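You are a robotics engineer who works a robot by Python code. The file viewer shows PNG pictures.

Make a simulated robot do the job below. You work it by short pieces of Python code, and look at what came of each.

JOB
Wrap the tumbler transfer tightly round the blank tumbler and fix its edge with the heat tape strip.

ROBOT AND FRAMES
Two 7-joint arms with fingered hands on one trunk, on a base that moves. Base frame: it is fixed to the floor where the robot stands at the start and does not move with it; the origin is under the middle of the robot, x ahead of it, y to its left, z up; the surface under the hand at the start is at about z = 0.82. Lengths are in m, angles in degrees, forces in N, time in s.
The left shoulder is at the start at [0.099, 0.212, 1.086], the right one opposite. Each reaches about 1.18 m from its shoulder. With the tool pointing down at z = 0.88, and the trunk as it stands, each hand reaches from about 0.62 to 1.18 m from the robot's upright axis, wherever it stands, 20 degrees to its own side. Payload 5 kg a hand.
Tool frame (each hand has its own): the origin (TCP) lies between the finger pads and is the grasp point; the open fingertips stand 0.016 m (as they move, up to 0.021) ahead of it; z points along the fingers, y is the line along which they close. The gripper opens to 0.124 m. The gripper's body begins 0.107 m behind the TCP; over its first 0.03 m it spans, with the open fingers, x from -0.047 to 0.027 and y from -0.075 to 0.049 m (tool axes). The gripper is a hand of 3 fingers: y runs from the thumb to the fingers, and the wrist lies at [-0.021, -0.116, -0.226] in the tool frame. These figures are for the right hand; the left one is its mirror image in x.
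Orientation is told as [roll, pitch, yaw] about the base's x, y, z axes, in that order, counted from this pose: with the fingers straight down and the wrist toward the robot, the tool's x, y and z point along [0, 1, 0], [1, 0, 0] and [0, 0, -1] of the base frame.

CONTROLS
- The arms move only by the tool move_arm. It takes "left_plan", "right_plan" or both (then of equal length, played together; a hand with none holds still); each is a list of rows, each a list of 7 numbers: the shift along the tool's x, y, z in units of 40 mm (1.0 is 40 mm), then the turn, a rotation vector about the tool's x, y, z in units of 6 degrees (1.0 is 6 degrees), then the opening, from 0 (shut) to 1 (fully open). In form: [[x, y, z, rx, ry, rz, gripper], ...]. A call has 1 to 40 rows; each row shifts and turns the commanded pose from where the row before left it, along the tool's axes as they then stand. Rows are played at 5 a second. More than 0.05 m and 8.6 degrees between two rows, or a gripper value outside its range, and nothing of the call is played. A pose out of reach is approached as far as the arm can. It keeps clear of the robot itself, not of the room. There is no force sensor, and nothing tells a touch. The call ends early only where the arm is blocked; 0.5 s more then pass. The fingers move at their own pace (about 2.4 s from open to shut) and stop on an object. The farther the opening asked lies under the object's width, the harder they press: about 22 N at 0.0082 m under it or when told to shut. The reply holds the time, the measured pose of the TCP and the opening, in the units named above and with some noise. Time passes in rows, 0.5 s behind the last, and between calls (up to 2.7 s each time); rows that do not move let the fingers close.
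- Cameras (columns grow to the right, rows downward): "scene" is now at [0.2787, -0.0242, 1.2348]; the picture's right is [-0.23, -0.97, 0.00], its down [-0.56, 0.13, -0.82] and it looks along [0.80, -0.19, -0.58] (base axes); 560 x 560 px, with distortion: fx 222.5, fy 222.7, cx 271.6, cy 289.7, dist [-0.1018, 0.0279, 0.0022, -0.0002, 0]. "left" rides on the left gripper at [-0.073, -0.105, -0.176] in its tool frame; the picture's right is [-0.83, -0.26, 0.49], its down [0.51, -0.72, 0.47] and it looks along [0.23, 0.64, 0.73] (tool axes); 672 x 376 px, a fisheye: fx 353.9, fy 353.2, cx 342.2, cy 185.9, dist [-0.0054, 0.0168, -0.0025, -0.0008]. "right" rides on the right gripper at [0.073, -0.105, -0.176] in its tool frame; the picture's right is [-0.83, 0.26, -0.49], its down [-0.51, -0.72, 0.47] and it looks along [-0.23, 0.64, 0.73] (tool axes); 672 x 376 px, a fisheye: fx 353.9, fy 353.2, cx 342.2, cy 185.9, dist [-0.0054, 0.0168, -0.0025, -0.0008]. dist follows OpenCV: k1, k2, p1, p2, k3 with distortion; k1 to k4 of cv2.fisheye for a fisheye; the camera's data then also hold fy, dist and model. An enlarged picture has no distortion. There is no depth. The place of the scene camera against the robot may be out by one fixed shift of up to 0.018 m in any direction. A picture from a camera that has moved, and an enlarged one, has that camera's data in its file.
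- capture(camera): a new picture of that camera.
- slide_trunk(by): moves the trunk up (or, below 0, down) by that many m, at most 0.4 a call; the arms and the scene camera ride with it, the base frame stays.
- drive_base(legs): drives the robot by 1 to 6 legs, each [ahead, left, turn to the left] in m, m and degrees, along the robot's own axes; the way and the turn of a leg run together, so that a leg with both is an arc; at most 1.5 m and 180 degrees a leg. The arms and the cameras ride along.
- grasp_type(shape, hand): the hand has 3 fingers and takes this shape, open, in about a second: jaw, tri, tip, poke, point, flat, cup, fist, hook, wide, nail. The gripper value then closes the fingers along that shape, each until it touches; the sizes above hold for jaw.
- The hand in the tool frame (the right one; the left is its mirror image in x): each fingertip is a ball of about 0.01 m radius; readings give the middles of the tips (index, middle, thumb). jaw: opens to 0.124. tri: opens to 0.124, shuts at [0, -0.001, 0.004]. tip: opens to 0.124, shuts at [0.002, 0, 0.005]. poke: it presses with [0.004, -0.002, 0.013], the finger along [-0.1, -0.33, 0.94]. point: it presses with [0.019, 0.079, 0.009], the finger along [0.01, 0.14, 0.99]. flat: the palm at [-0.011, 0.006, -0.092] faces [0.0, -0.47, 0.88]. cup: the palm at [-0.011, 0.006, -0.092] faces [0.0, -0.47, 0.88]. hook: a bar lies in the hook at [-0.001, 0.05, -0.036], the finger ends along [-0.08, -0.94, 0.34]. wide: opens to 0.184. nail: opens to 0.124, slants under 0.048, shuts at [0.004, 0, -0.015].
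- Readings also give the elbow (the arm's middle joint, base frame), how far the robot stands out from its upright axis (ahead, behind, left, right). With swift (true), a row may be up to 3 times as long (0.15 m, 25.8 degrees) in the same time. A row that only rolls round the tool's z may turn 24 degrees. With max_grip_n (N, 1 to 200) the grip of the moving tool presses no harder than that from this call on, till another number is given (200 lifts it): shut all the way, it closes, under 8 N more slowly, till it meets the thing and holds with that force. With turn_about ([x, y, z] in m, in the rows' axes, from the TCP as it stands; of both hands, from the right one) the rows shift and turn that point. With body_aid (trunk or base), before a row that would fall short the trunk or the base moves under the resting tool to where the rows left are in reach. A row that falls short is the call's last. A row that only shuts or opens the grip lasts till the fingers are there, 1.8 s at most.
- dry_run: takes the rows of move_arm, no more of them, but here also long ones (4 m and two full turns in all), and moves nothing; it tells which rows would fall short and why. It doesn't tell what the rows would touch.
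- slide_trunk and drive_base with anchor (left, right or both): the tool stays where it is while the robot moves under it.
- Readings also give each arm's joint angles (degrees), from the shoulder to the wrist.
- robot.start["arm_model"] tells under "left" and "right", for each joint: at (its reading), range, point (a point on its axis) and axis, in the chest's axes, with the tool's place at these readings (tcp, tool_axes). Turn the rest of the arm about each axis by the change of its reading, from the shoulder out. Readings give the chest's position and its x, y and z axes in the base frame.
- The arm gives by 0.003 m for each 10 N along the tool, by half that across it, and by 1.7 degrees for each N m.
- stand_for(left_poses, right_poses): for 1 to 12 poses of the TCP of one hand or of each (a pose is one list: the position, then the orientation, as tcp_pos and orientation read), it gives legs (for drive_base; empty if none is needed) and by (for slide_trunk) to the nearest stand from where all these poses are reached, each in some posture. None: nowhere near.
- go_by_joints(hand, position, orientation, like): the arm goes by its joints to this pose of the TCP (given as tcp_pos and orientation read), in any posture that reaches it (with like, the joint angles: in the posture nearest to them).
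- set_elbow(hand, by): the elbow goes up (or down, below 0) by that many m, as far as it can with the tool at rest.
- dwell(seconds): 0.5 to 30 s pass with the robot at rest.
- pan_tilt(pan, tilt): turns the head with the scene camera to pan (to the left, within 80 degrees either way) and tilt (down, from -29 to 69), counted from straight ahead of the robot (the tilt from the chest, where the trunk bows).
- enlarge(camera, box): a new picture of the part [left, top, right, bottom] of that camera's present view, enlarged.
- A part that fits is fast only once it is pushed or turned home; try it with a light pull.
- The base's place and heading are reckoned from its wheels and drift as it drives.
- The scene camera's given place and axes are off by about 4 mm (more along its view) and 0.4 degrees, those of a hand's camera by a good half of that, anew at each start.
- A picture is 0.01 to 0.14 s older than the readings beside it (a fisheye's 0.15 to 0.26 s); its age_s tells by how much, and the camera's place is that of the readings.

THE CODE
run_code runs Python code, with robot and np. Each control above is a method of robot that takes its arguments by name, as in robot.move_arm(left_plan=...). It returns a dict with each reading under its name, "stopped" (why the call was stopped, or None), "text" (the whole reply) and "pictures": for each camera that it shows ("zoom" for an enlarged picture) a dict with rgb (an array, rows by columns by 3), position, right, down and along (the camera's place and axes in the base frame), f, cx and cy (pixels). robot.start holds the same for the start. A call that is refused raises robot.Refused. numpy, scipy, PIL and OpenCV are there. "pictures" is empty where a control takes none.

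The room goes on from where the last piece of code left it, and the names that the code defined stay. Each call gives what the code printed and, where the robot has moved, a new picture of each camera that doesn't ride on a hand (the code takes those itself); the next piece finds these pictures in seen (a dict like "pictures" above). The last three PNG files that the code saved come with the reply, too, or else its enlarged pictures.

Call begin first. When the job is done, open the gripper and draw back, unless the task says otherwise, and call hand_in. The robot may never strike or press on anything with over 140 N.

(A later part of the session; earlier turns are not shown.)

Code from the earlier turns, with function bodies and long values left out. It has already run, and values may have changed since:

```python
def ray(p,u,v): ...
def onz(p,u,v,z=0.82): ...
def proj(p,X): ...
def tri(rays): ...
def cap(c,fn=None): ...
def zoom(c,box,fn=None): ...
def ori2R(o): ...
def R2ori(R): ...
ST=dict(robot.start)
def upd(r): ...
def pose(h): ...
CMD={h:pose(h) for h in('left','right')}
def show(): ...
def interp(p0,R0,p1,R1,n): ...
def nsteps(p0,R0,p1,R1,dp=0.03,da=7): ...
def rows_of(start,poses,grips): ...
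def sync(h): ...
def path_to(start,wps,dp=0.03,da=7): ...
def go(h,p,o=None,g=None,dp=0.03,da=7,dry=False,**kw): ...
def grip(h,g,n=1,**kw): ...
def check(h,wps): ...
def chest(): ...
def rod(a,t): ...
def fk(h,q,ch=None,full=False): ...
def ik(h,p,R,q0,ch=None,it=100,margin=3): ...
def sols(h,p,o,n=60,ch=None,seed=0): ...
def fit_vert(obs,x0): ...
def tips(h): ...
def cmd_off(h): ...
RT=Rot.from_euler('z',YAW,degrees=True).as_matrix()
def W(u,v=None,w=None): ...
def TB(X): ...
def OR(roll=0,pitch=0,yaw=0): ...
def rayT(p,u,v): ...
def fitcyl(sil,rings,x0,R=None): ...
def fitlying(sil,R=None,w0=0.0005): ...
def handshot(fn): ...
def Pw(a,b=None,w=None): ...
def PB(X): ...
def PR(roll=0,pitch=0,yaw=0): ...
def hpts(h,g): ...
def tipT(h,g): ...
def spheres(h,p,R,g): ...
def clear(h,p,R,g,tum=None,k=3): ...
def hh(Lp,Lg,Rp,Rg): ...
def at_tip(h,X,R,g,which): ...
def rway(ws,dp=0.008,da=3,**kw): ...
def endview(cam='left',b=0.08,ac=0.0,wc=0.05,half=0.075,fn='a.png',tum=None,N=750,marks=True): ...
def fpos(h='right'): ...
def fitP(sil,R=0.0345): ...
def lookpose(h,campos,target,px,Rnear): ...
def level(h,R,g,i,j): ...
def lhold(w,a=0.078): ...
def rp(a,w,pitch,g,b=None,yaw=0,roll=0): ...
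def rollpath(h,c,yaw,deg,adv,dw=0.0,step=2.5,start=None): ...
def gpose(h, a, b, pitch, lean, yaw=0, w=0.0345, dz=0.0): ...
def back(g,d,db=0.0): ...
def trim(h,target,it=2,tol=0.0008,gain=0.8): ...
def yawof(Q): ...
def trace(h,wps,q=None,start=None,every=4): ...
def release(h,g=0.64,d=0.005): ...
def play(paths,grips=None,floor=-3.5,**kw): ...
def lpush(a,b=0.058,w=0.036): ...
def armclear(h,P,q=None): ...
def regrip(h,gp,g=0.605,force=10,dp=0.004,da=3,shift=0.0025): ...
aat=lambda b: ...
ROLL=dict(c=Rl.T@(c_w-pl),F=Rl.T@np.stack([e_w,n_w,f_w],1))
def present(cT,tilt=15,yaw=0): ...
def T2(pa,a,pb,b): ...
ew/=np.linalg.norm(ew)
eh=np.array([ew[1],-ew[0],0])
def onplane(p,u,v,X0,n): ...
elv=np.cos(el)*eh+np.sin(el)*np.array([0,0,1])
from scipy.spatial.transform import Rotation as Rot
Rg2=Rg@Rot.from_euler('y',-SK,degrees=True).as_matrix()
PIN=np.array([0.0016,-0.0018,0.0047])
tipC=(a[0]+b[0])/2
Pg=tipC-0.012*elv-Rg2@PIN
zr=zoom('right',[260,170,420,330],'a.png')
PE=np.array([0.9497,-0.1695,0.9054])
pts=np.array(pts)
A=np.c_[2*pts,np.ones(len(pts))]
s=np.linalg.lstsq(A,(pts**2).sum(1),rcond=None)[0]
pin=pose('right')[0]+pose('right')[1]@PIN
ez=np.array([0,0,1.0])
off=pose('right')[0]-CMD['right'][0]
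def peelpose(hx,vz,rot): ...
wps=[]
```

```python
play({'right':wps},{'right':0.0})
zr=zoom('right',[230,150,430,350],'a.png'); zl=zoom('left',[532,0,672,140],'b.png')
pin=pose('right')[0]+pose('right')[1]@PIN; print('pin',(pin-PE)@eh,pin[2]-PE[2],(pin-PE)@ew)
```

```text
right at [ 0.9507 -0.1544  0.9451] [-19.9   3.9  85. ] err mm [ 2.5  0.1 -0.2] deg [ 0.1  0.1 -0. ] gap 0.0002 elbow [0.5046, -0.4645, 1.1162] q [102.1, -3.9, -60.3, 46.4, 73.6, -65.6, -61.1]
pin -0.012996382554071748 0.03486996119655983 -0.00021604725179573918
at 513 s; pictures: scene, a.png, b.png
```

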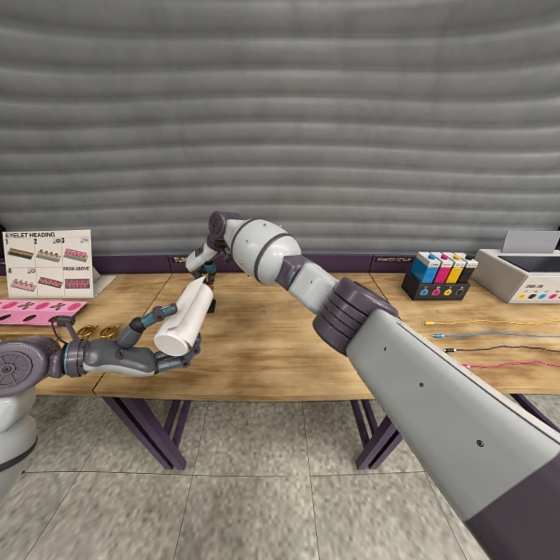

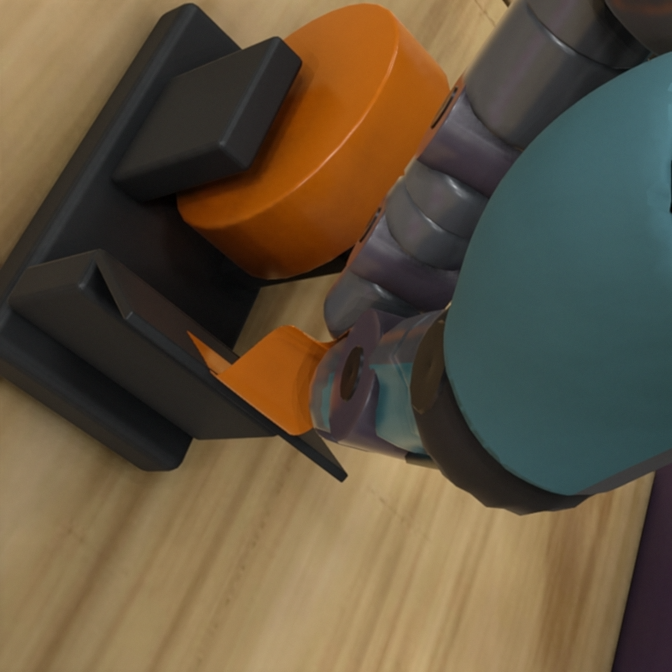

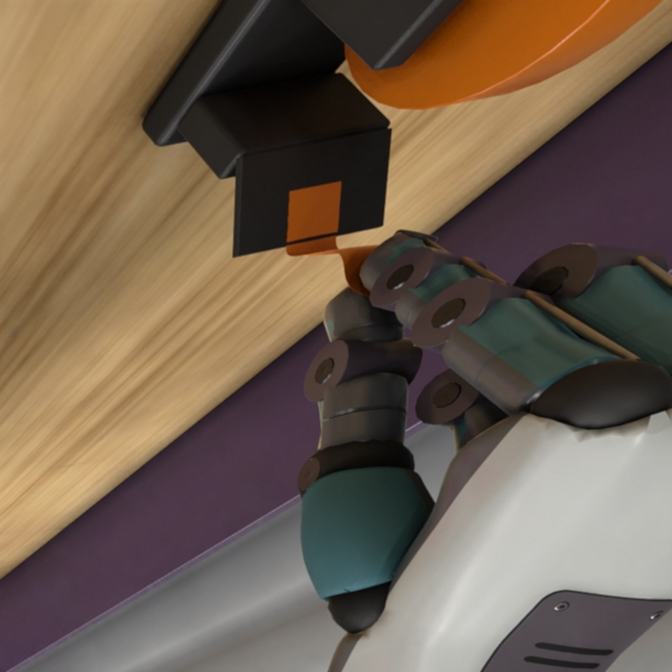

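```python
play({'right':[peelpose(-0.013-0.0035*k,0.035+0.0022*k,45) for k in range(1,4)]},{'right':0.0})
zr=zoom('right',[230,150,430,350],'a.png'); zl=zoom('left',[552,0,672,120],'b.png')
pin=pose('right')[0]+pose('right')[1]@PIN; print('pin',(pin-PE)@eh,pin[2]-PE[2],(pin-PE)@ew, ST['right_fingertips'])
print(proj(zl,np.array([0.9151,-0.1665,0.9053])),proj(zl,np.array([0.9842,-0.1725,0.9055])))
```

```text
right at [ 0.9512 -0.1432  0.9511] [-19.9   3.9  85. ] err mm [ 2.1  0.6 -0.5] deg [ 0.1  0.1 -0. ] gap 0.0002 elbow [0.5068, -0.4673, 1.1361] q [105.2, -3.7, -66.5, 45.7, 79.5, -63.0, -59.9]
pin -0.024197650831192193 0.04086996119655972 -0.0006867796428372102 [[0.0031, 0.0066, 0.0056], [-0.0131, -0.0033, -0.0705], [-0.0004, -0.0101, 0.0036]]
[[192.7003 275.8108]] [[355.6381 241.5151]]
at 514 s; pictures: scene, a.png, b.png
```

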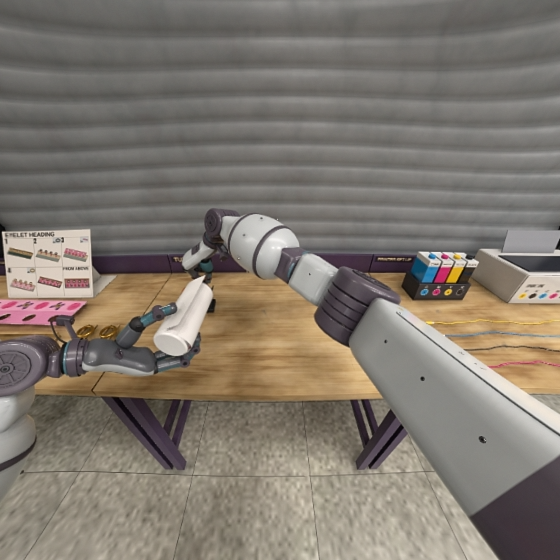

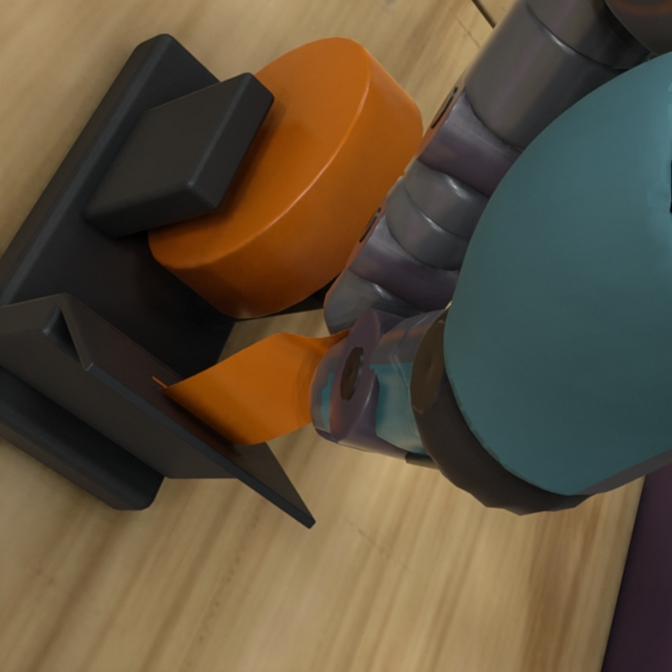

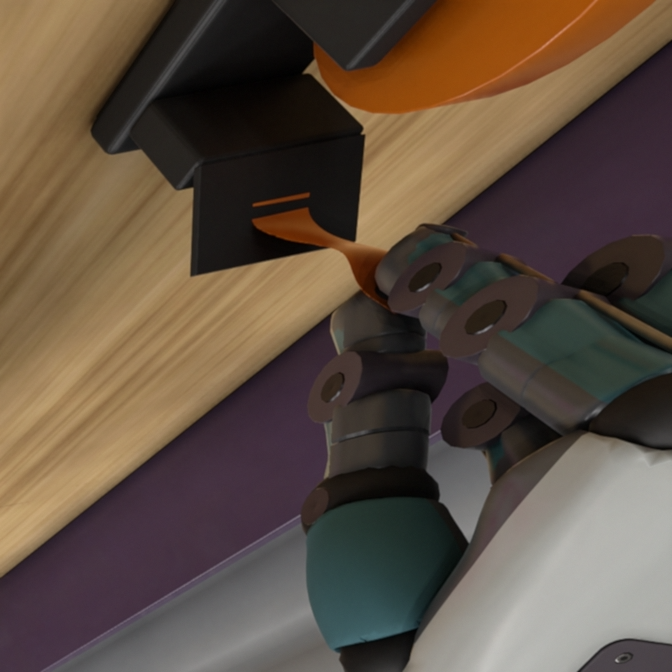

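```python
play({'right':[peelpose(-0.0235-0.003*k,0.0416+0.004*k,45) for k in range(1,6)]},{'right':0.0})
zr=zoom('right',[230,150,430,350],'a.png'); zl=zoom('left',[552,0,672,120],'b.png')
pin=pose('right')[0]+pose('right')[1]@PIN; print('pin',(pin-PE)@eh,pin[2]-PE[2],(pin-PE)@ew, ST['right_fingertips'])
print(proj(zl,np.array([0.9151,-0.1665,0.9053])),proj(zl,np.array([0.9842,-0.1725,0.9055])))
```

```text
right at [ 0.9525 -0.1279  0.9712] [-19.9   3.9  85. ] err mm [ 2.1  1.  -0.4] deg [ 0.1  0.1 -0. ] gap 0.0002 elbow [0.5126, -0.4609, 1.1739] q [110.3, -4.4, -75.5, 43.7, 89.1, -59.8, -59.2]
pin -0.039552753999062176 0.06096996119655973 -0.0007151821791420432 [[0.0031, 0.0066, 0.0056], [-0.0131, -0.0033, -0.0705], [-0.0004, -0.0101, 0.0036]]
[[192.7539 276.1512]] [[355.6832 241.852 ]]
at 516 s; pictures: scene, a.png, b.png
```

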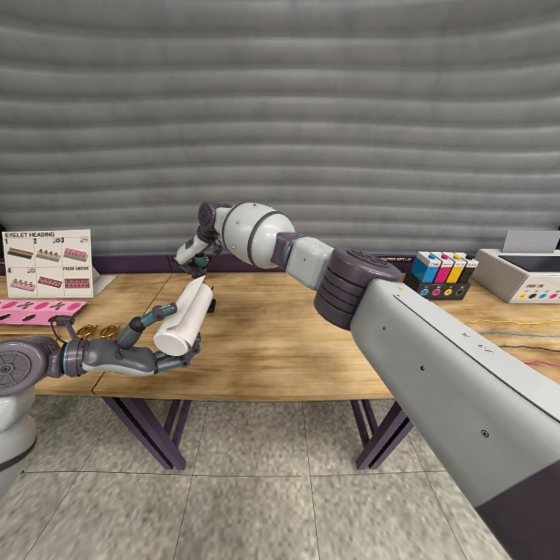

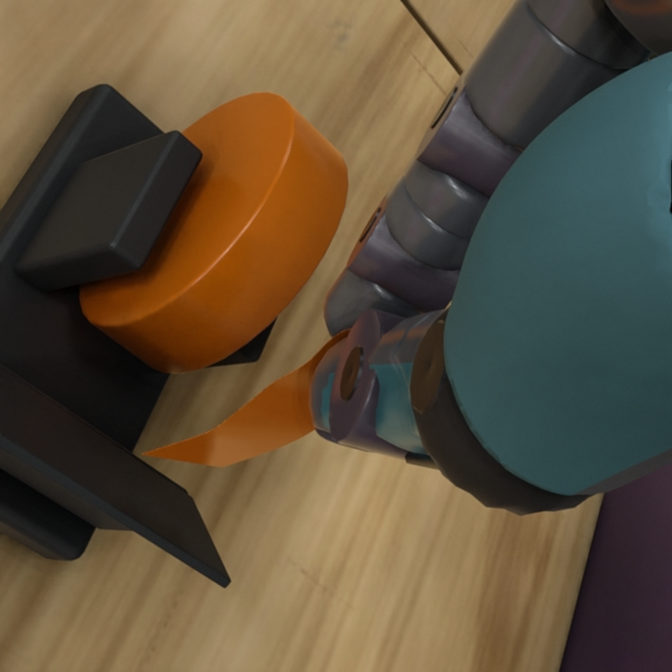

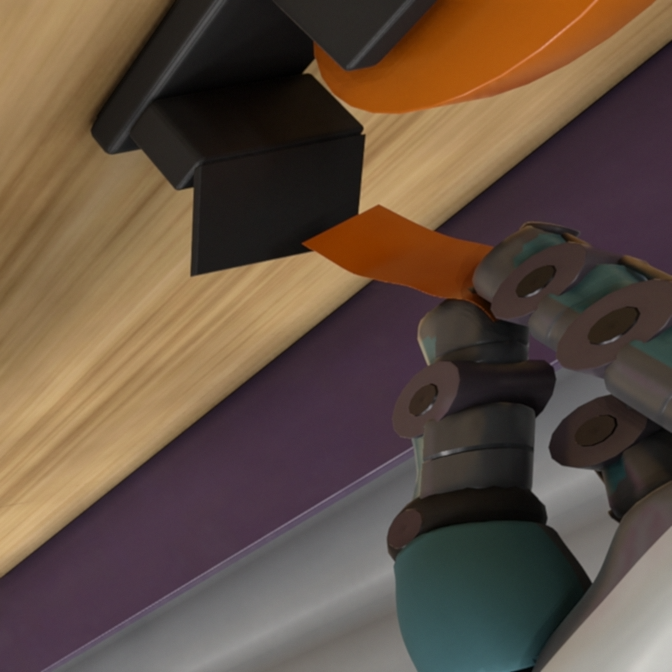

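```python
pR,RR=pose('right')
for a_,b_ in [((140,456),(303,244)),((220,467),(379,205)),((140,456),(379,205)),((220,467),(303,244))]:
    X,e=T2(zr,a_,zl,b_); print(np.round(X,4),np.round(e,4),'tool',np.round(RR.T@(X-pR),4))
print(TB(pR), TB(pose('left')[0]))
print(np.round(TB(tipC),4))
```

```text
[ 0.9451 -0.1562  0.9131] [0.0015 0.0015] tool [ 0.025  -0.0248  0.0546]
[ 0.9675 -0.1495  0.9114] [0.0017 0.0017] tool [ 0.005  -0.0161  0.0631]
[ 0.9548 -0.1496  0.9104] [0.0068 0.0068] tool [ 0.0172 -0.0172  0.0598]
[ 0.9555 -0.156   0.9155] [0.0098 0.0098] tool [ 0.0144 -0.0239  0.0559]
[0.3616 0.2517 0.1512] [0.013  0.1746 0.2418]
[0.3675 0.1806 0.1249]
at 516 s; pictures: none, as the robot has not moved
```

```python
print(robot.start['arm_model']['right'].keys() if isinstance(robot.start['arm_model']['right'],dict) else '')
am=robot.start['arm_model']
for h in ('left','right'):
    js=am[h]['joints'] if 'joints' in am[h] else am[h]
    try: print(h,[j['range'] for j in js])
    except Exception as e: print(am[h])
up=(pR+np.array([-0.01,-0.03,0.06]),RR)
for pitch in (-60,-75,-90,-105):
    print('pitch',pitch)
    trace('right',[up,(W(0.2,-0.08,0.28),OR(-20,pitch,90)),(W(0.19,0.0,0.27),OR(-20,pitch,90))],every=100)
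for tilt in (0,15):
    print('tilt',tilt); trace('left',[present([0.15,0.06,0.23],tilt)],every=100)
```

```text
dict_keys(['at', 'range', 'point', 'axis', 'slides', 'tcp', 'tool_axes'])
{'at': [118.32, 29.78, -37.49, 91.44, 49.64, -111.4, 35.49], 'range': [[-66.0, 170.0], [-23.0, 147.0], [-147.0, 147.0], [2.0, 144.0], [-164.0, 164.0], [-115.0, 115.0], [-172.0, 172.0]], 'point': [[0.02, 0.1279, 0.0], [0.02, 0.2117, 0.0], [0.1297, 0.283, 0.0591], [0.3816, 0.4303, 0.2272], [0.3906, 0.3713, 0.3602], [0.3517, 0.209, 0.6099], [0.4043, 0.209, 0.5939]], 'axis': [[0.0, -1.0, 0.0], [-0.4744, 0.0, 0.8803], [-0.7641, -0.4966, -0.4118], [0.6356, -0.6887, -0.3488], [0.1296, 0.5406, -0.8313], [-0.1683, -0.8142, -0.5557], [-0.9571, 0.0001, 0.2898]], 'slides': [False, False, False, False, False, False, False], 'tcp': [0.5782, 0.1876, 0.4961], 'tool_axes': [[0.0001, 1.0, 0.0001], [0.8074, -0.0001, 0.59], [0.59, 0.0, -0.8074]]}
{'at': [33.25, 110.47, 16.19, 113.42, -84.69, 60.78, -148.05], 'range': [[-66.0, 170.0], [-23.0, 147.0], [-147.0, 147.0], [2.0, 144.0], [-164.0, 164.0], [-115.0, 115.0], [-172.0, 172.0]], 'point': [[0.02, -0.128, 0.0], [0.02, -0.2117, 0.0], [-0.0075, -0.3462, 0.042], [-0.048, -0.6564, 0.1667], [0.0514, -0.6206, 0.2671], [0.2561, -0.4819, 0.4375], [0.3088, -0.4819, 0.4215]], 'axis': [[0.0, -1.0, 0.0], [-0.8363, 0.0, -0.5483], [-0.1918, -0.9369, 0.2925], [-0.7265, 0.3359, 0.5995], [0.6818, 0.4619, 0.5673], [-0.1532, 0.8485, -0.5066], [0.9571, 0.0, -0.2896]], 'slides': [False, False, False, False, False, False, False], 'tcp': [0.4827, -0.4606, 0.3237], 'tool_axes': [[0.0, 1.0, -0.0001], [0.8073, 0.0, 0.5901], [0.5901, -0.0001, -0.8073]]}
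pitch -60
   [111.  -2. -75.  47.  89. -61. -58.] 0.0 elbow [-0.01 -0.17  0.36] wrist [0.31 0.14 0.4 ]
   [ 69.  37. -36. 102. 128. -36. -73.] 0.0 elbow [-0.21 -0.49  0.13] wrist [ 0.13 -0.25  0.28]
pitch -75
   [111.  -2. -75.  47.  89. -61. -58.] 0.0 elbow [-0.01 -0.17  0.36] wrist [0.31 0.14 0.4 ]
   [ 59.  28. -26.  99. 137. -39. -85.] 0.0 elbow [-0.24 -0.43  0.06] wrist [ 0.13 -0.24  0.21]
pitch -90
   [111.  -2. -75.  47.  89. -61. -58.] 0.0 elbow [-0.01 -0.17  0.36] wrist [0.31 0.14 0.4 ]
   [ 53.  17. -18.  96. 144. -44. -93.] 0.0 elbow [-0.26 -0.35  0.01] wrist [ 0.13 -0.22  0.15]
pitch -105
   [111.  -2. -75.  47.  89. -61. -58.] 0.0 elbow [-0.01 -0.17  0.36] wrist [0.31 0.14 0.4 ]
   [ 49.   7. -12.  92. 151. -50. -99.] 0.0 elbow [-0.28 -0.27 -0.02] wrist [ 0.13 -0.18  0.1 ]
tilt 0
   [ 31.  39.   6. 132.  90. -68. 157.] 0.0 elbow [-0.43  0.51  0.04] wrist [-0.09  0.37  0.29]
   [ 55.  34. -17. 122.  71. -73. 165.] 0.0 elbow [-0.27  0.47  0.07] wrist [0.02 0.25 0.33]
tilt 15
   [ 30.  38.   7. 132.  91. -67. 156.] 0.0 elbow [-0.44  0.5   0.04] wrist [-0.09  0.37  0.28]
   [ 47.  30. -11. 120.  79. -65. 160.] 0.0 elbow [-0.31  0.44  0.03] wrist [0.02 0.27 0.27]
at 516 s; pictures: none, as the robot has not moved
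```

```python
wps=path_to(CMD['right'],[up,(W(0.30,0.05,0.27),OR(-20,-25,92)),(W(0.20,-0.09,0.29),OR(-20,-75,90))],0.025,6)
print(len(wps))
play({'right':wps},{'right':0.0})
print(TB(np.array(ST['right_elbow'])))
pr=cap('right','a.png'); zs=zoom('scene',[230,200,370,340],'b.png'); pl=cap('left','c.png')
```

```text
20
  right at [ 0.7375 -0.4388  1.1092] [-20.9 -75.1  81. ] err mm [ 1.9 -1.3 -0.8] deg [ 0.1 -0.2 -0.2] gap 0.0002 elbow [0.231, -0.7389, 0.8998] q [59.4, 33.6, -21.0, 96.9, 142.8, -45.2, -84.7]
[-0.2466 -0.4721  0.0798]
at 521 s; pictures: scene, a.png, b.png, c.png
```

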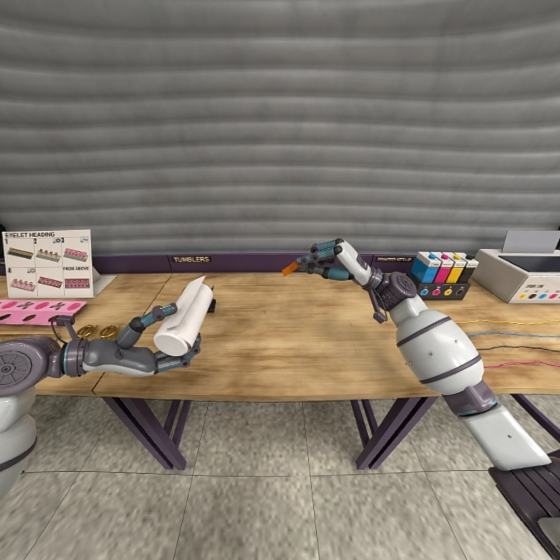

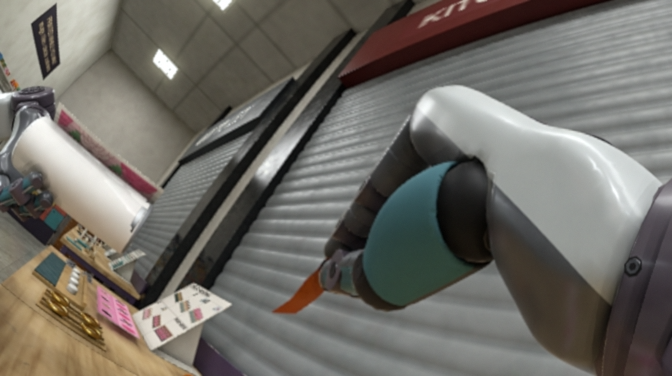

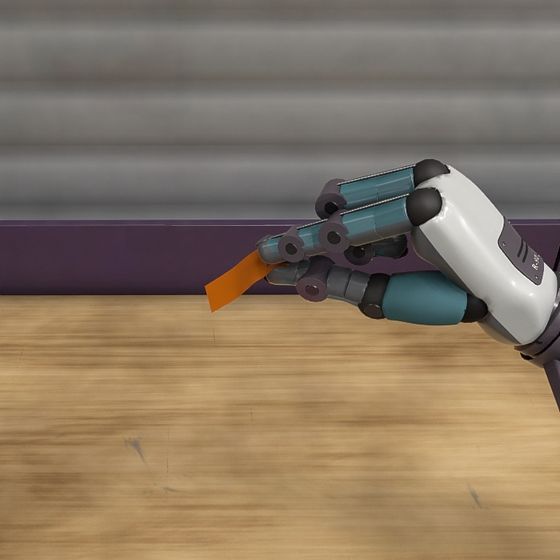

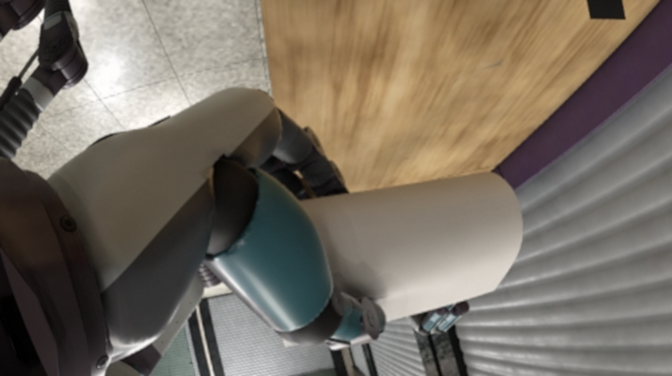

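```python
Lp=present([0.16,0.09,0.21],tilt=20)
trace('left',[Lp],every=100)
go('left',Lp[0],Lp[1],g=0.0,dp=0.025,da=5)
zs=zoom('scene',[200,220,340,360],'a.png'); pr=cap('right','b.png'); zr=zoom('right',[100,130,346,376],'c.png')
```

```text
[ 29.  37.   7. 131.  92. -67. 155.] 0.0 elbow [-0.44  0.5   0.03] wrist [-0.09  0.38  0.27]
   [ 44.  29.  -7. 116.  85. -63. 152.] 0.0 elbow [-0.34  0.43  0.01] wrist [0.03 0.31 0.23]
  left at [ 0.7198 -0.2539  1.0292] [151.3  64.4 -98.9] err mm [-2.3  0.4 -1.1] deg [0.1 0.  0. ] gap 0.062 elbow [0.2918, 0.1653, 0.8275] q [43.5, 28.6, -7.2, 116.0, 85.1, -63.3, 152.3]
at 524 s; pictures: scene, a.png, b.png, c.png
```

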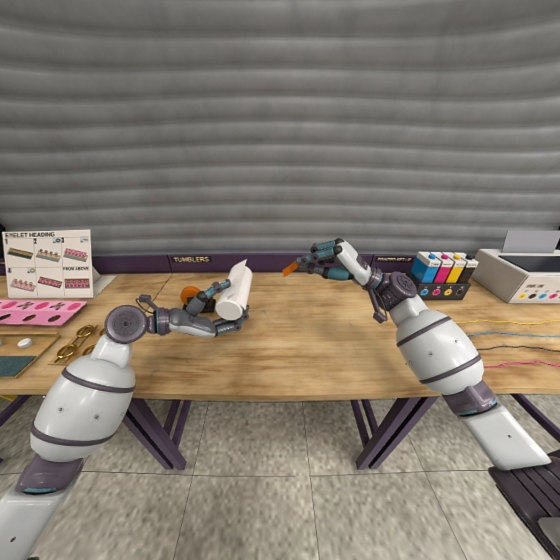

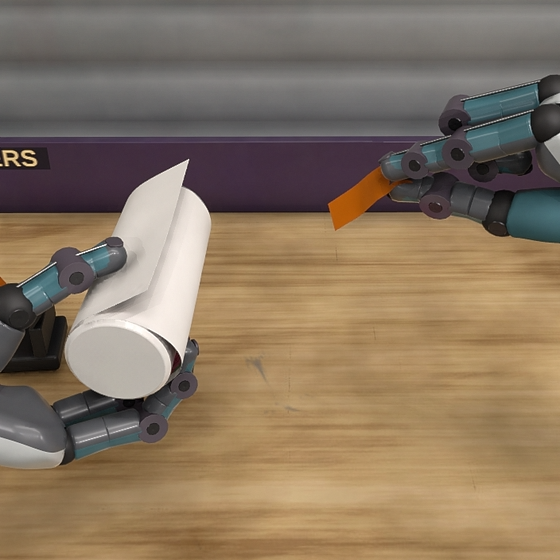

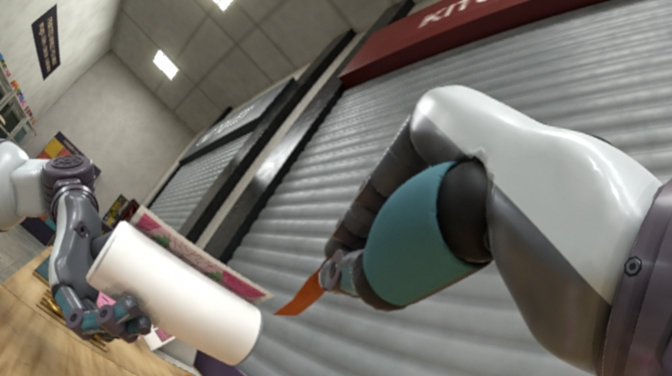

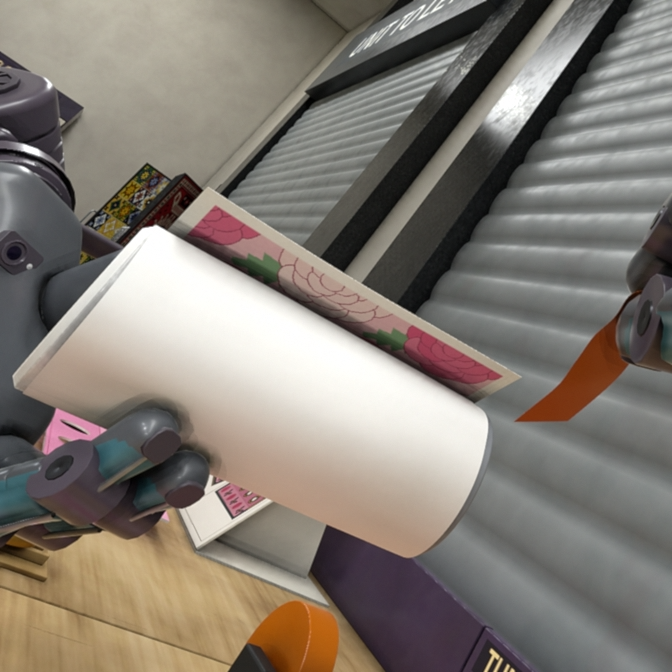

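```python
pL,RL=pose('left'); pR,RR=pose('right')
def rollframe():
    pL,RL=pose('left'); return pL+RL@ROLL['c'], RL@ROLL['F']
c,F=rollframe(); print('roll c',TB(c),'F',np.round(RT.T@F,3))
res={}
for n,a_,b_ in [('flap far',(189,158),(521,377)),('flap near',(156,300),(209,187)),('tape near',(335,230),(516,421)),('tape far',(329,204),(568,420))]:
    X,e=T2(zs,a_,zr,b_); res[n]=X; print(n,np.round(TB(X),4),np.round(e,4),'tool',np.round(RR.T@(X-pR),4),'roll',np.round(F.T@(X-c),4))
print('right tips in scene',np.round(proj(zs,tips('right'))),'left tips',np.round(proj(zs,tips('left'))), 'in right', np.round(proj(zr,tips('left'))))
from PIL import Image, ImageDraw
def overlay(p,fn,pts=(),circ=(0.05,-0.12),r=0.034,S=1):
    im=Image.fromarray(p['rgb']).resize((p['rgb'].shape[1]*S,p['rgb'].shape[0]*S),Image.LANCZOS); d=ImageDraw.Draw(im); c,F=rollframe()
    for s in circ:
        th=np.radians(np.arange(0,360,6)); X=c+s*F[:,0]+r*(np.outer(np.cos(th),F[:,1])+np.outer(np.sin(th),F[:,2]))
        for q in proj(p,X)*S: d.ellipse([q[0]-1,q[1]-1,q[0]+1,q[1]+1],fill=(0,160,255))
    for X in pts:
        q=proj(p,np.array(X))[0]*S; d.ellipse([q[0]-3,q[1]-3,q[0]+3,q[1]+3],outline=(255,0,0))
    im.save(fn)
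overlay(zs,'a.png',list(tips('left'))+list(tips('right'))); overlay(zr,'b.png',list(tips('left'))+list(tips('right')))
```

```text
roll c [0.1577 0.0901 0.2089] F [[-1.     0.     0.001]
 [-0.001  0.34  -0.94 ]
 [ 0.001  0.94   0.34 ]]
flap far [0.268  0.0655 0.268 ] [0.001 0.001] tool [-0.0109  0.0203  0.1689] roll [-0.1102  0.0474  0.0433]
flap near [0.1049 0.0704 0.2589] [0.0014 0.0014] tool [0.1448 0.0131 0.1197] roll [0.0528 0.0403 0.0354]
tape near [ 0.209  -0.0419  0.2412] [0.001 0.001] tool [ 0.0115 -0.0331  0.0576] roll [-0.0512 -0.0144  0.1351]
tape far [ 0.2296 -0.0382  0.2507] [0.0009 0.0009] tool [-0.0075 -0.023   0.0658] roll [-0.0718 -0.0042  0.1349]
right tips in scene [[396. 174.]
 [519. 167.]
 [405. 191.]] left tips [[177. 347.]
 [187. 358.]
 [114. 265.]] in right [[174. 472.]
 [138. 433.]
 [277. 275.]]
at 524 s; pictures: a.png, b.png
```

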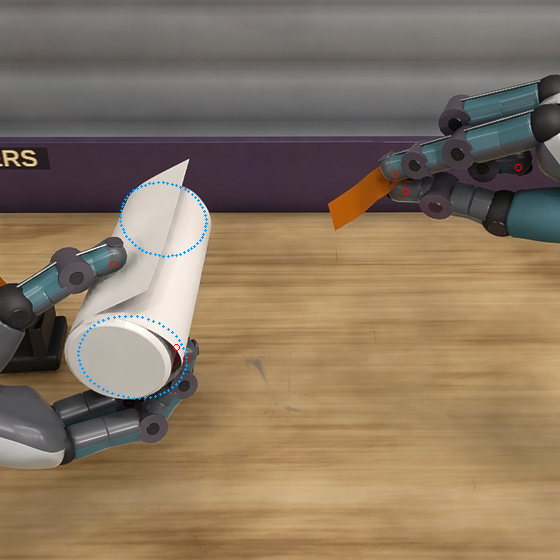

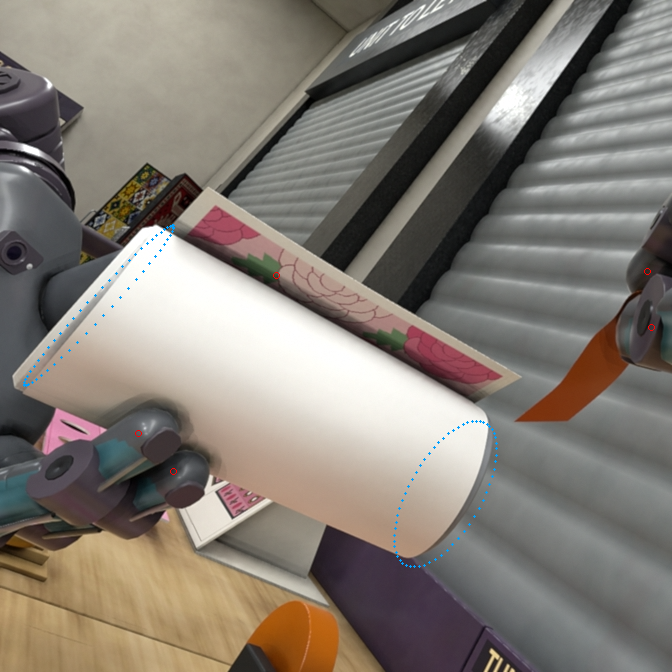

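```python
def nrm(v): return v/np.linalg.norm(v)
pin=pR+RR@PIN
lead=(res['tape near']+res['tape far'])/2
e=nrm(res['tape far']-res['tape near']); d=lead-pin; Lt=np.linalg.norm(d); d=nrm(d-(d@e)*e); print(Lt)
A=np.c_[e,d,np.cross(e,d)]
c,F=rollframe()
et=-F[:,0]; sl=np.radians(14); dt=-(np.cos(sl)*F[:,2]+np.sin(sl)*F[:,1])
B=np.c_[et,dt,np.cross(et,dt)]
Rt=B@A.T@RR; print(np.round(R2ori(RT.T@Rt),1), 'z',np.round(RT.T@Rt[:,2],2))
leadT=RR.T@(lead-pR)
def rollpt(s,f1,f2):
    c,F=rollframe(); return c+F@np.array([s,f1,f2])
Pt=rollpt(-0.034,0.036+0.03,0.012)-Rt@leadT
print(TB(Pt))
trace('right',[(Pt+np.array([0,0,0.01])-0.04*RT[:,1],Rt),(Pt,Rt)],every=100)
print(hh(pose('left'),0.52,(Pt,Rt),0.0))
```

```text
0.06274842086688742
[ 63.2 -64.    3.3] z [ 0.35  0.91 -0.2 ]
[0.1839 0.0447 0.3116]
   [ 59.  34. -23. 100. 142. -38. -79.] 0.0 elbow [-0.25 -0.47  0.08] wrist [ 0.13 -0.31  0.24]
   [ 64.  34. -40. 111. 140.  -5. -61.] 0.0 elbow [-0.22 -0.47  0.09] wrist [ 0.07 -0.17  0.24]
('ttip', 'ttip', 64)
at 524 s; pictures: none, as the robot has not moved
```

```python
wps=path_to(CMD['right'],[(Pt+np.array([0,0,0.008])-0.06*RT[:,1],Rt),(Pt,Rt)],0.015,4)
play({'right':wps},{'right':0.0})
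zs=zoom('scene',[205,225,305,325],'a.png'); pl=cap('left','b.png'); pr=cap('right','c.png')
```

```text
right at [ 0.7438 -0.3024  1.1292] [ 63.3 -64.4  -6.7] err mm [ 1.4 -0.4 -2.4] deg [-0.  -0.4 -0.2] gap 0.0002 elbow [0.2547, -0.7311, 0.9037] q [63.0, 32.6, -38.3, 110.1, 132.3, -5.8, -55.1]
at 527 s; pictures: scene, a.png, b.png, c.png
```

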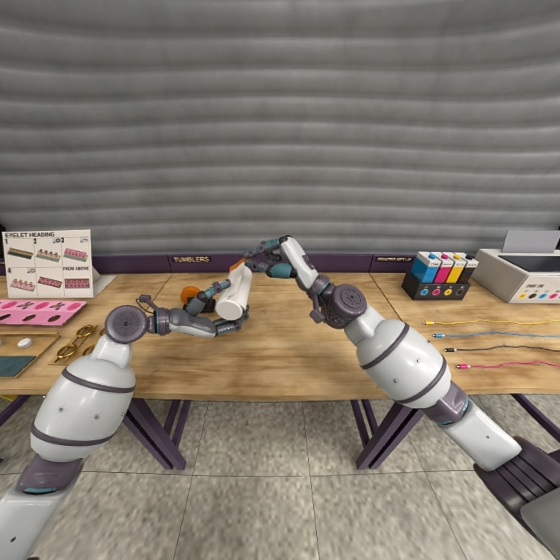

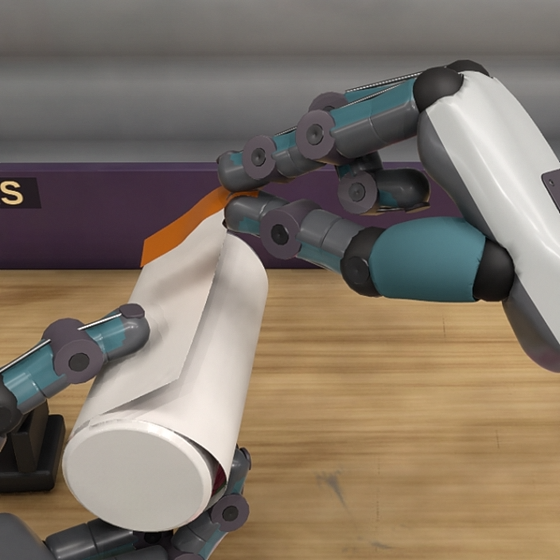

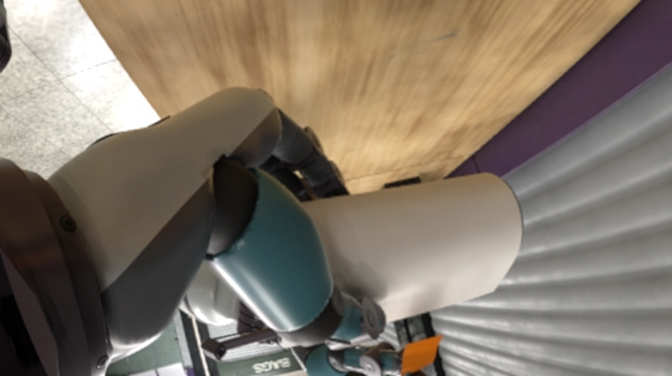

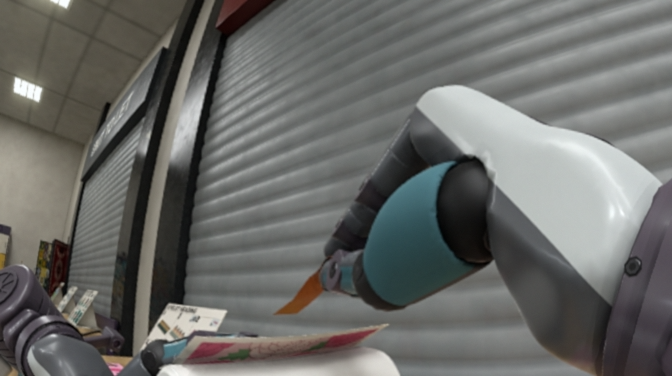

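```python
zl=zoom('left',[340,226,490,376],'a.png'); zr=zoom('right',[170,156,390,376],'b.png')
```

```text
at 527 s; pictures: a.png, b.png
```

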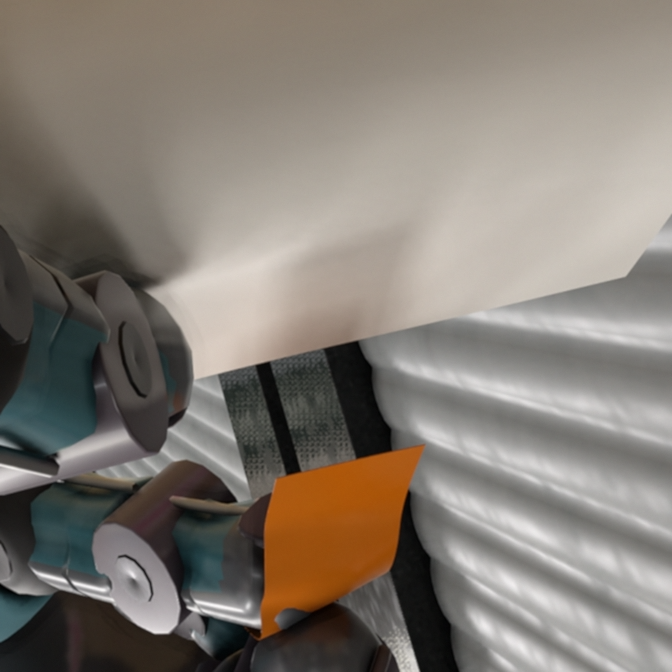

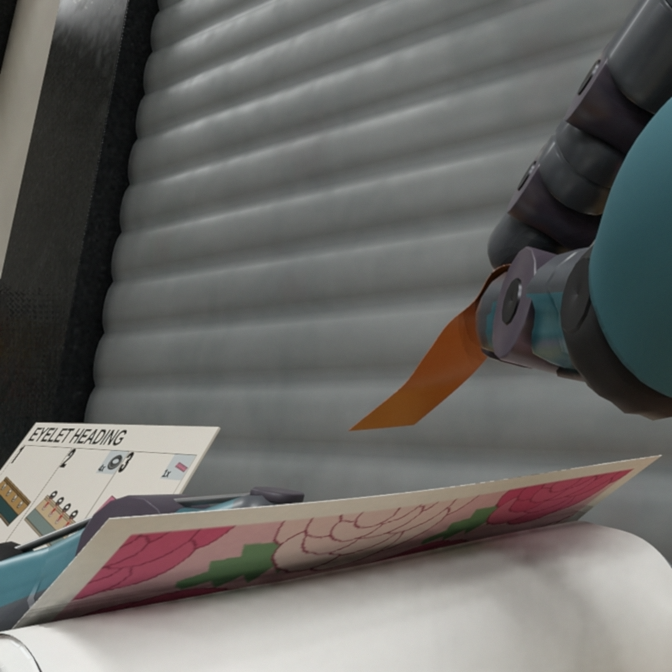

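```python
c,F=rollframe(); pR,RR=pose('right')
res={}
for n,a_,b_ in [('tape near',(275,479),(350,430)),('tape far',(424,444),(414,425)),('flap far',(626,276),(661,456))]:
    X,e=T2(zl,a_,zr,b_); res[n]=X; print(n,np.round(e,4),'tool',np.round(RR.T@(X-pR),4),'roll',np.round(F.T@(X-c),4), 'scene',np.round(proj(zs,X)))
X,e=T2(zs,(179,378),zr,(110,518)); print('flap near',np.round(e,4),np.round(F.T@(X-c),4))
print('tips roll',np.round((tips('right')-c)@F,4)); print('left tips roll',np.round((tips('left')-c)@F,4))
# flap edge from two planes
def plane(p,a,b):
    o,d1=ray(p,*a); _,d2=ray(p,*b); n=nrm(np.cross(d1,d2)); return o,n
for uv in [(200,378),(260,363),(360,340),(480,311),(620,278)]:
    o,n=plane(zr,(250,506),(560,471)); X=onplane(zl,*uv,o,n); print(uv,np.round(F.T@(X-c),4))
```

```text
tape near [0.0017 0.0017] tool [ 0.0142 -0.0358  0.0575] roll [-0.0197  0.0632  0.0108] scene [[140. 275.]]
tape far [0.0015 0.0015] tool [-0.0042 -0.0247  0.0663] roll [-0.0428  0.0647  0.0105] scene [[146. 249.]]
flap far [0.0009 0.0009] tool [-0.0751 -0.0056  0.0529] roll [-0.1049  0.0438  0.0462] scene [[242. 203.]]
flap near [0.0024 0.0024] [0.0535 0.0449 0.0321]
tips roll [[-0.0295  0.0872  0.0728]
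 [-0.0103  0.061   0.1453]
 [-0.0246  0.0706  0.0711]]
left tips roll [[-0.005  -0.0405  0.0064]
 [ 0.0156 -0.0369  0.0176]
 [ 0.0031  0.0432 -0.0004]]
(200, 378) [-0.0421  0.0185  0.1502]
(260, 363) [-0.0563  0.0207  0.1418]
(360, 340) [-0.074   0.0275  0.1142]
(480, 311) [-0.0958  0.0326  0.0941]
(620, 278) [-0.116   0.0389  0.0688]
at 527 s; pictures: none, as the robot has not moved
```

```python
def rmove(ds,d1,d2,g=0.0,dp=0.005):
    c,F=rollframe(); p,R=CMD['right']
    go('right',p+F@np.array([ds,d1,d2]),R,g=g,dp=dp)
    print('tips roll',np.round((tips('right')-c)@F,4).tolist())
rmove(-0.001,-0.020,-0.004)
def look3(bl=[340,226,490,376],br=[170,156,390,376],bs=[205,245,285,325]):
    global zs,zl,zr
    zs=zoom('scene',bs,'a.png'); zl=zoom('left',bl,'b.png'); zr=zoom('right',br,'c.png')
look3()
```

```text
right at [ 0.745  -0.3046  1.1087] [ 63.3 -64.5  -6.6] err mm [ 2.1  0.6 -2.7] deg [-0.  -0.5 -0.1] gap 0.0002 elbow [0.2409, -0.7131, 0.8808] q [59.7, 30.7, -35.6, 109.1, 131.2, -8.8, -56.6]
tips roll [[-0.0311, 0.0673, 0.0677], [-0.012, 0.041, 0.1402], [-0.0261, 0.0506, 0.066]]
at 529 s; pictures: scene, a.png, b.png, c.png
```

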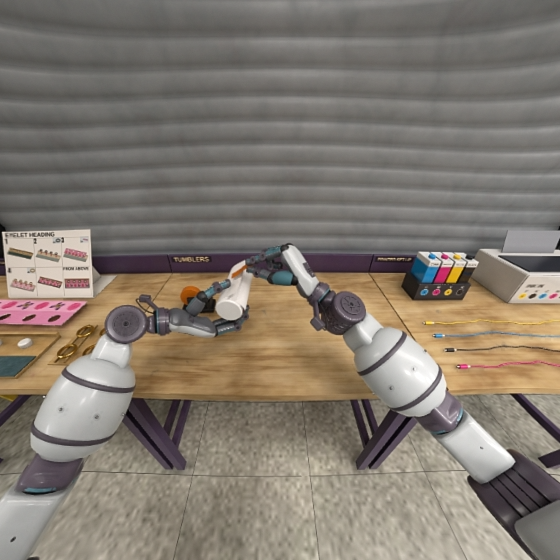

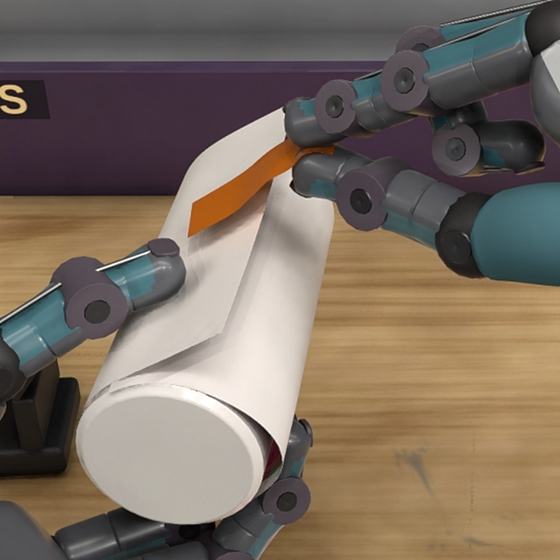

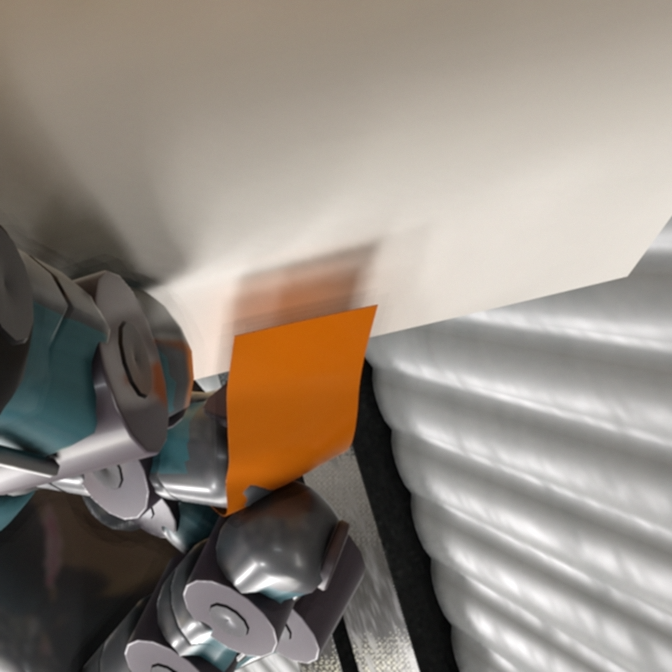

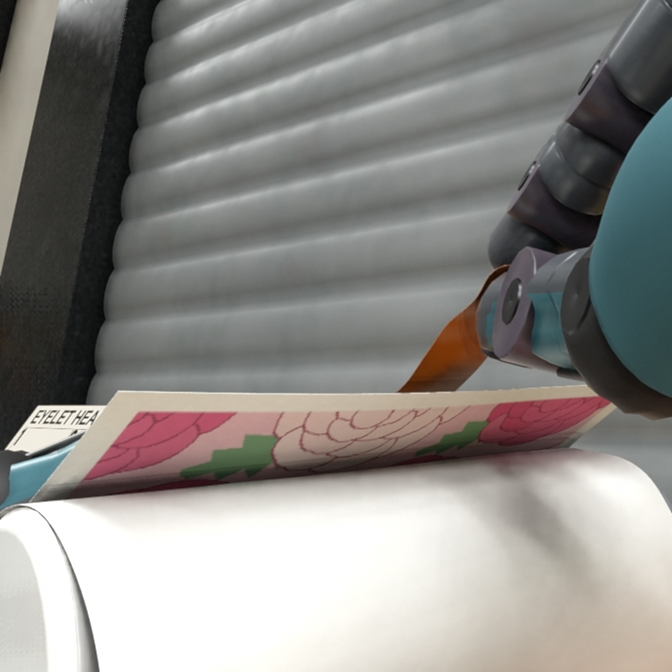

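```python
rmove(0,-0.011,0.0,dp=0.003)
look3()
```

```text
right at [ 0.7434 -0.3086  1.0995] [ 63.2 -64.3  -6.8] err mm [ 1.1  0.3 -1.6] deg [-0.1 -0.3 -0.4] gap 0.0002 elbow [0.2351, -0.7141, 0.8818] q [58.8, 30.6, -35.2, 108.5, 135.2, -9.6, -61.2]
tips roll [[-0.0303, 0.0572, 0.0683], [-0.0108, 0.0311, 0.1408], [-0.0253, 0.0405, 0.0666]]
at 530 s; pictures: scene, a.png, b.png, c.png
```

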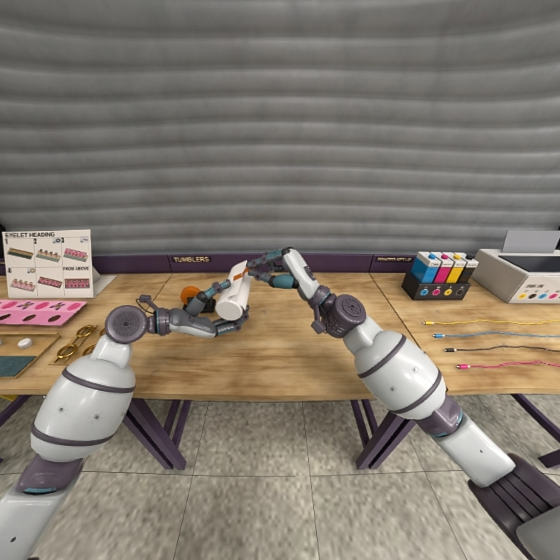

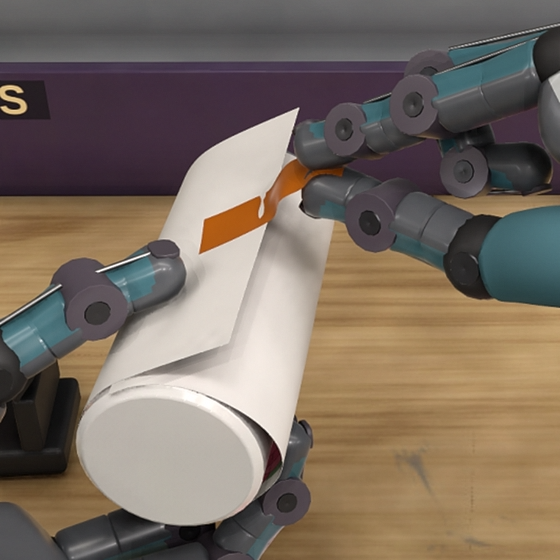

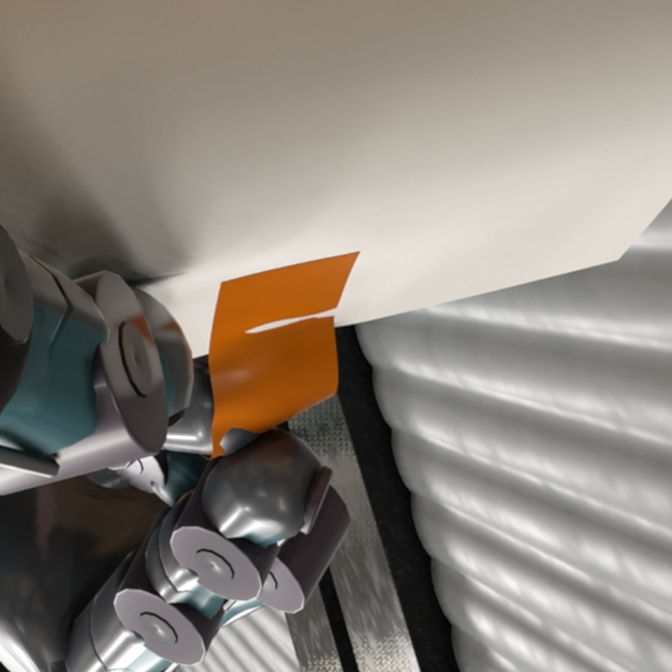

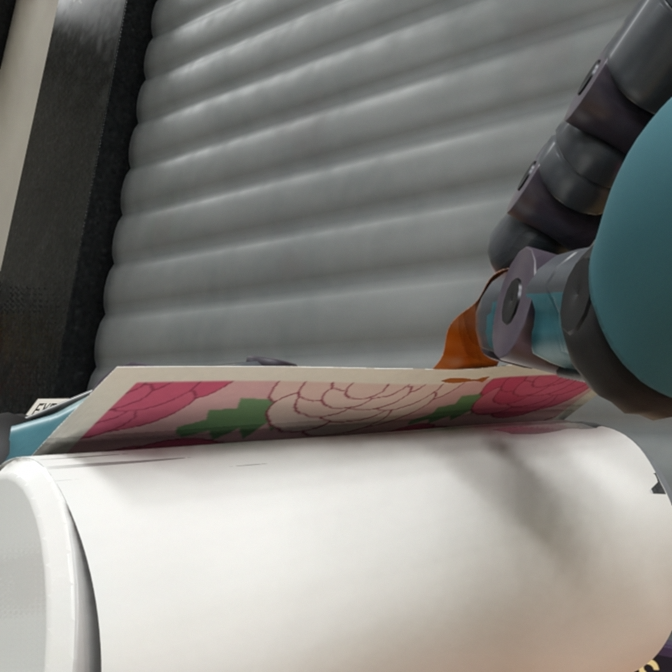

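```python
upd(robot.dwell(seconds=1.0))
rmove(0,0.012,-0.001,dp=0.004)
look3()
```

```text
right at [ 0.7449 -0.3032  1.1096] [ 63.3 -64.3  -6.6] err mm [ 1.8  0.7 -2.4] deg [-0.  -0.3 -0.1] gap 0.0002 elbow [0.2418, -0.7202, 0.8883] q [60.5, 31.2, -36.6, 109.0, 134.9, -8.1, -59.7]
tips roll [[-0.0309, 0.0686, 0.0665], [-0.0118, 0.0424, 0.139], [-0.0259, 0.0519, 0.0647]]
at 532 s; pictures: scene, a.png, b.png, c.png
```

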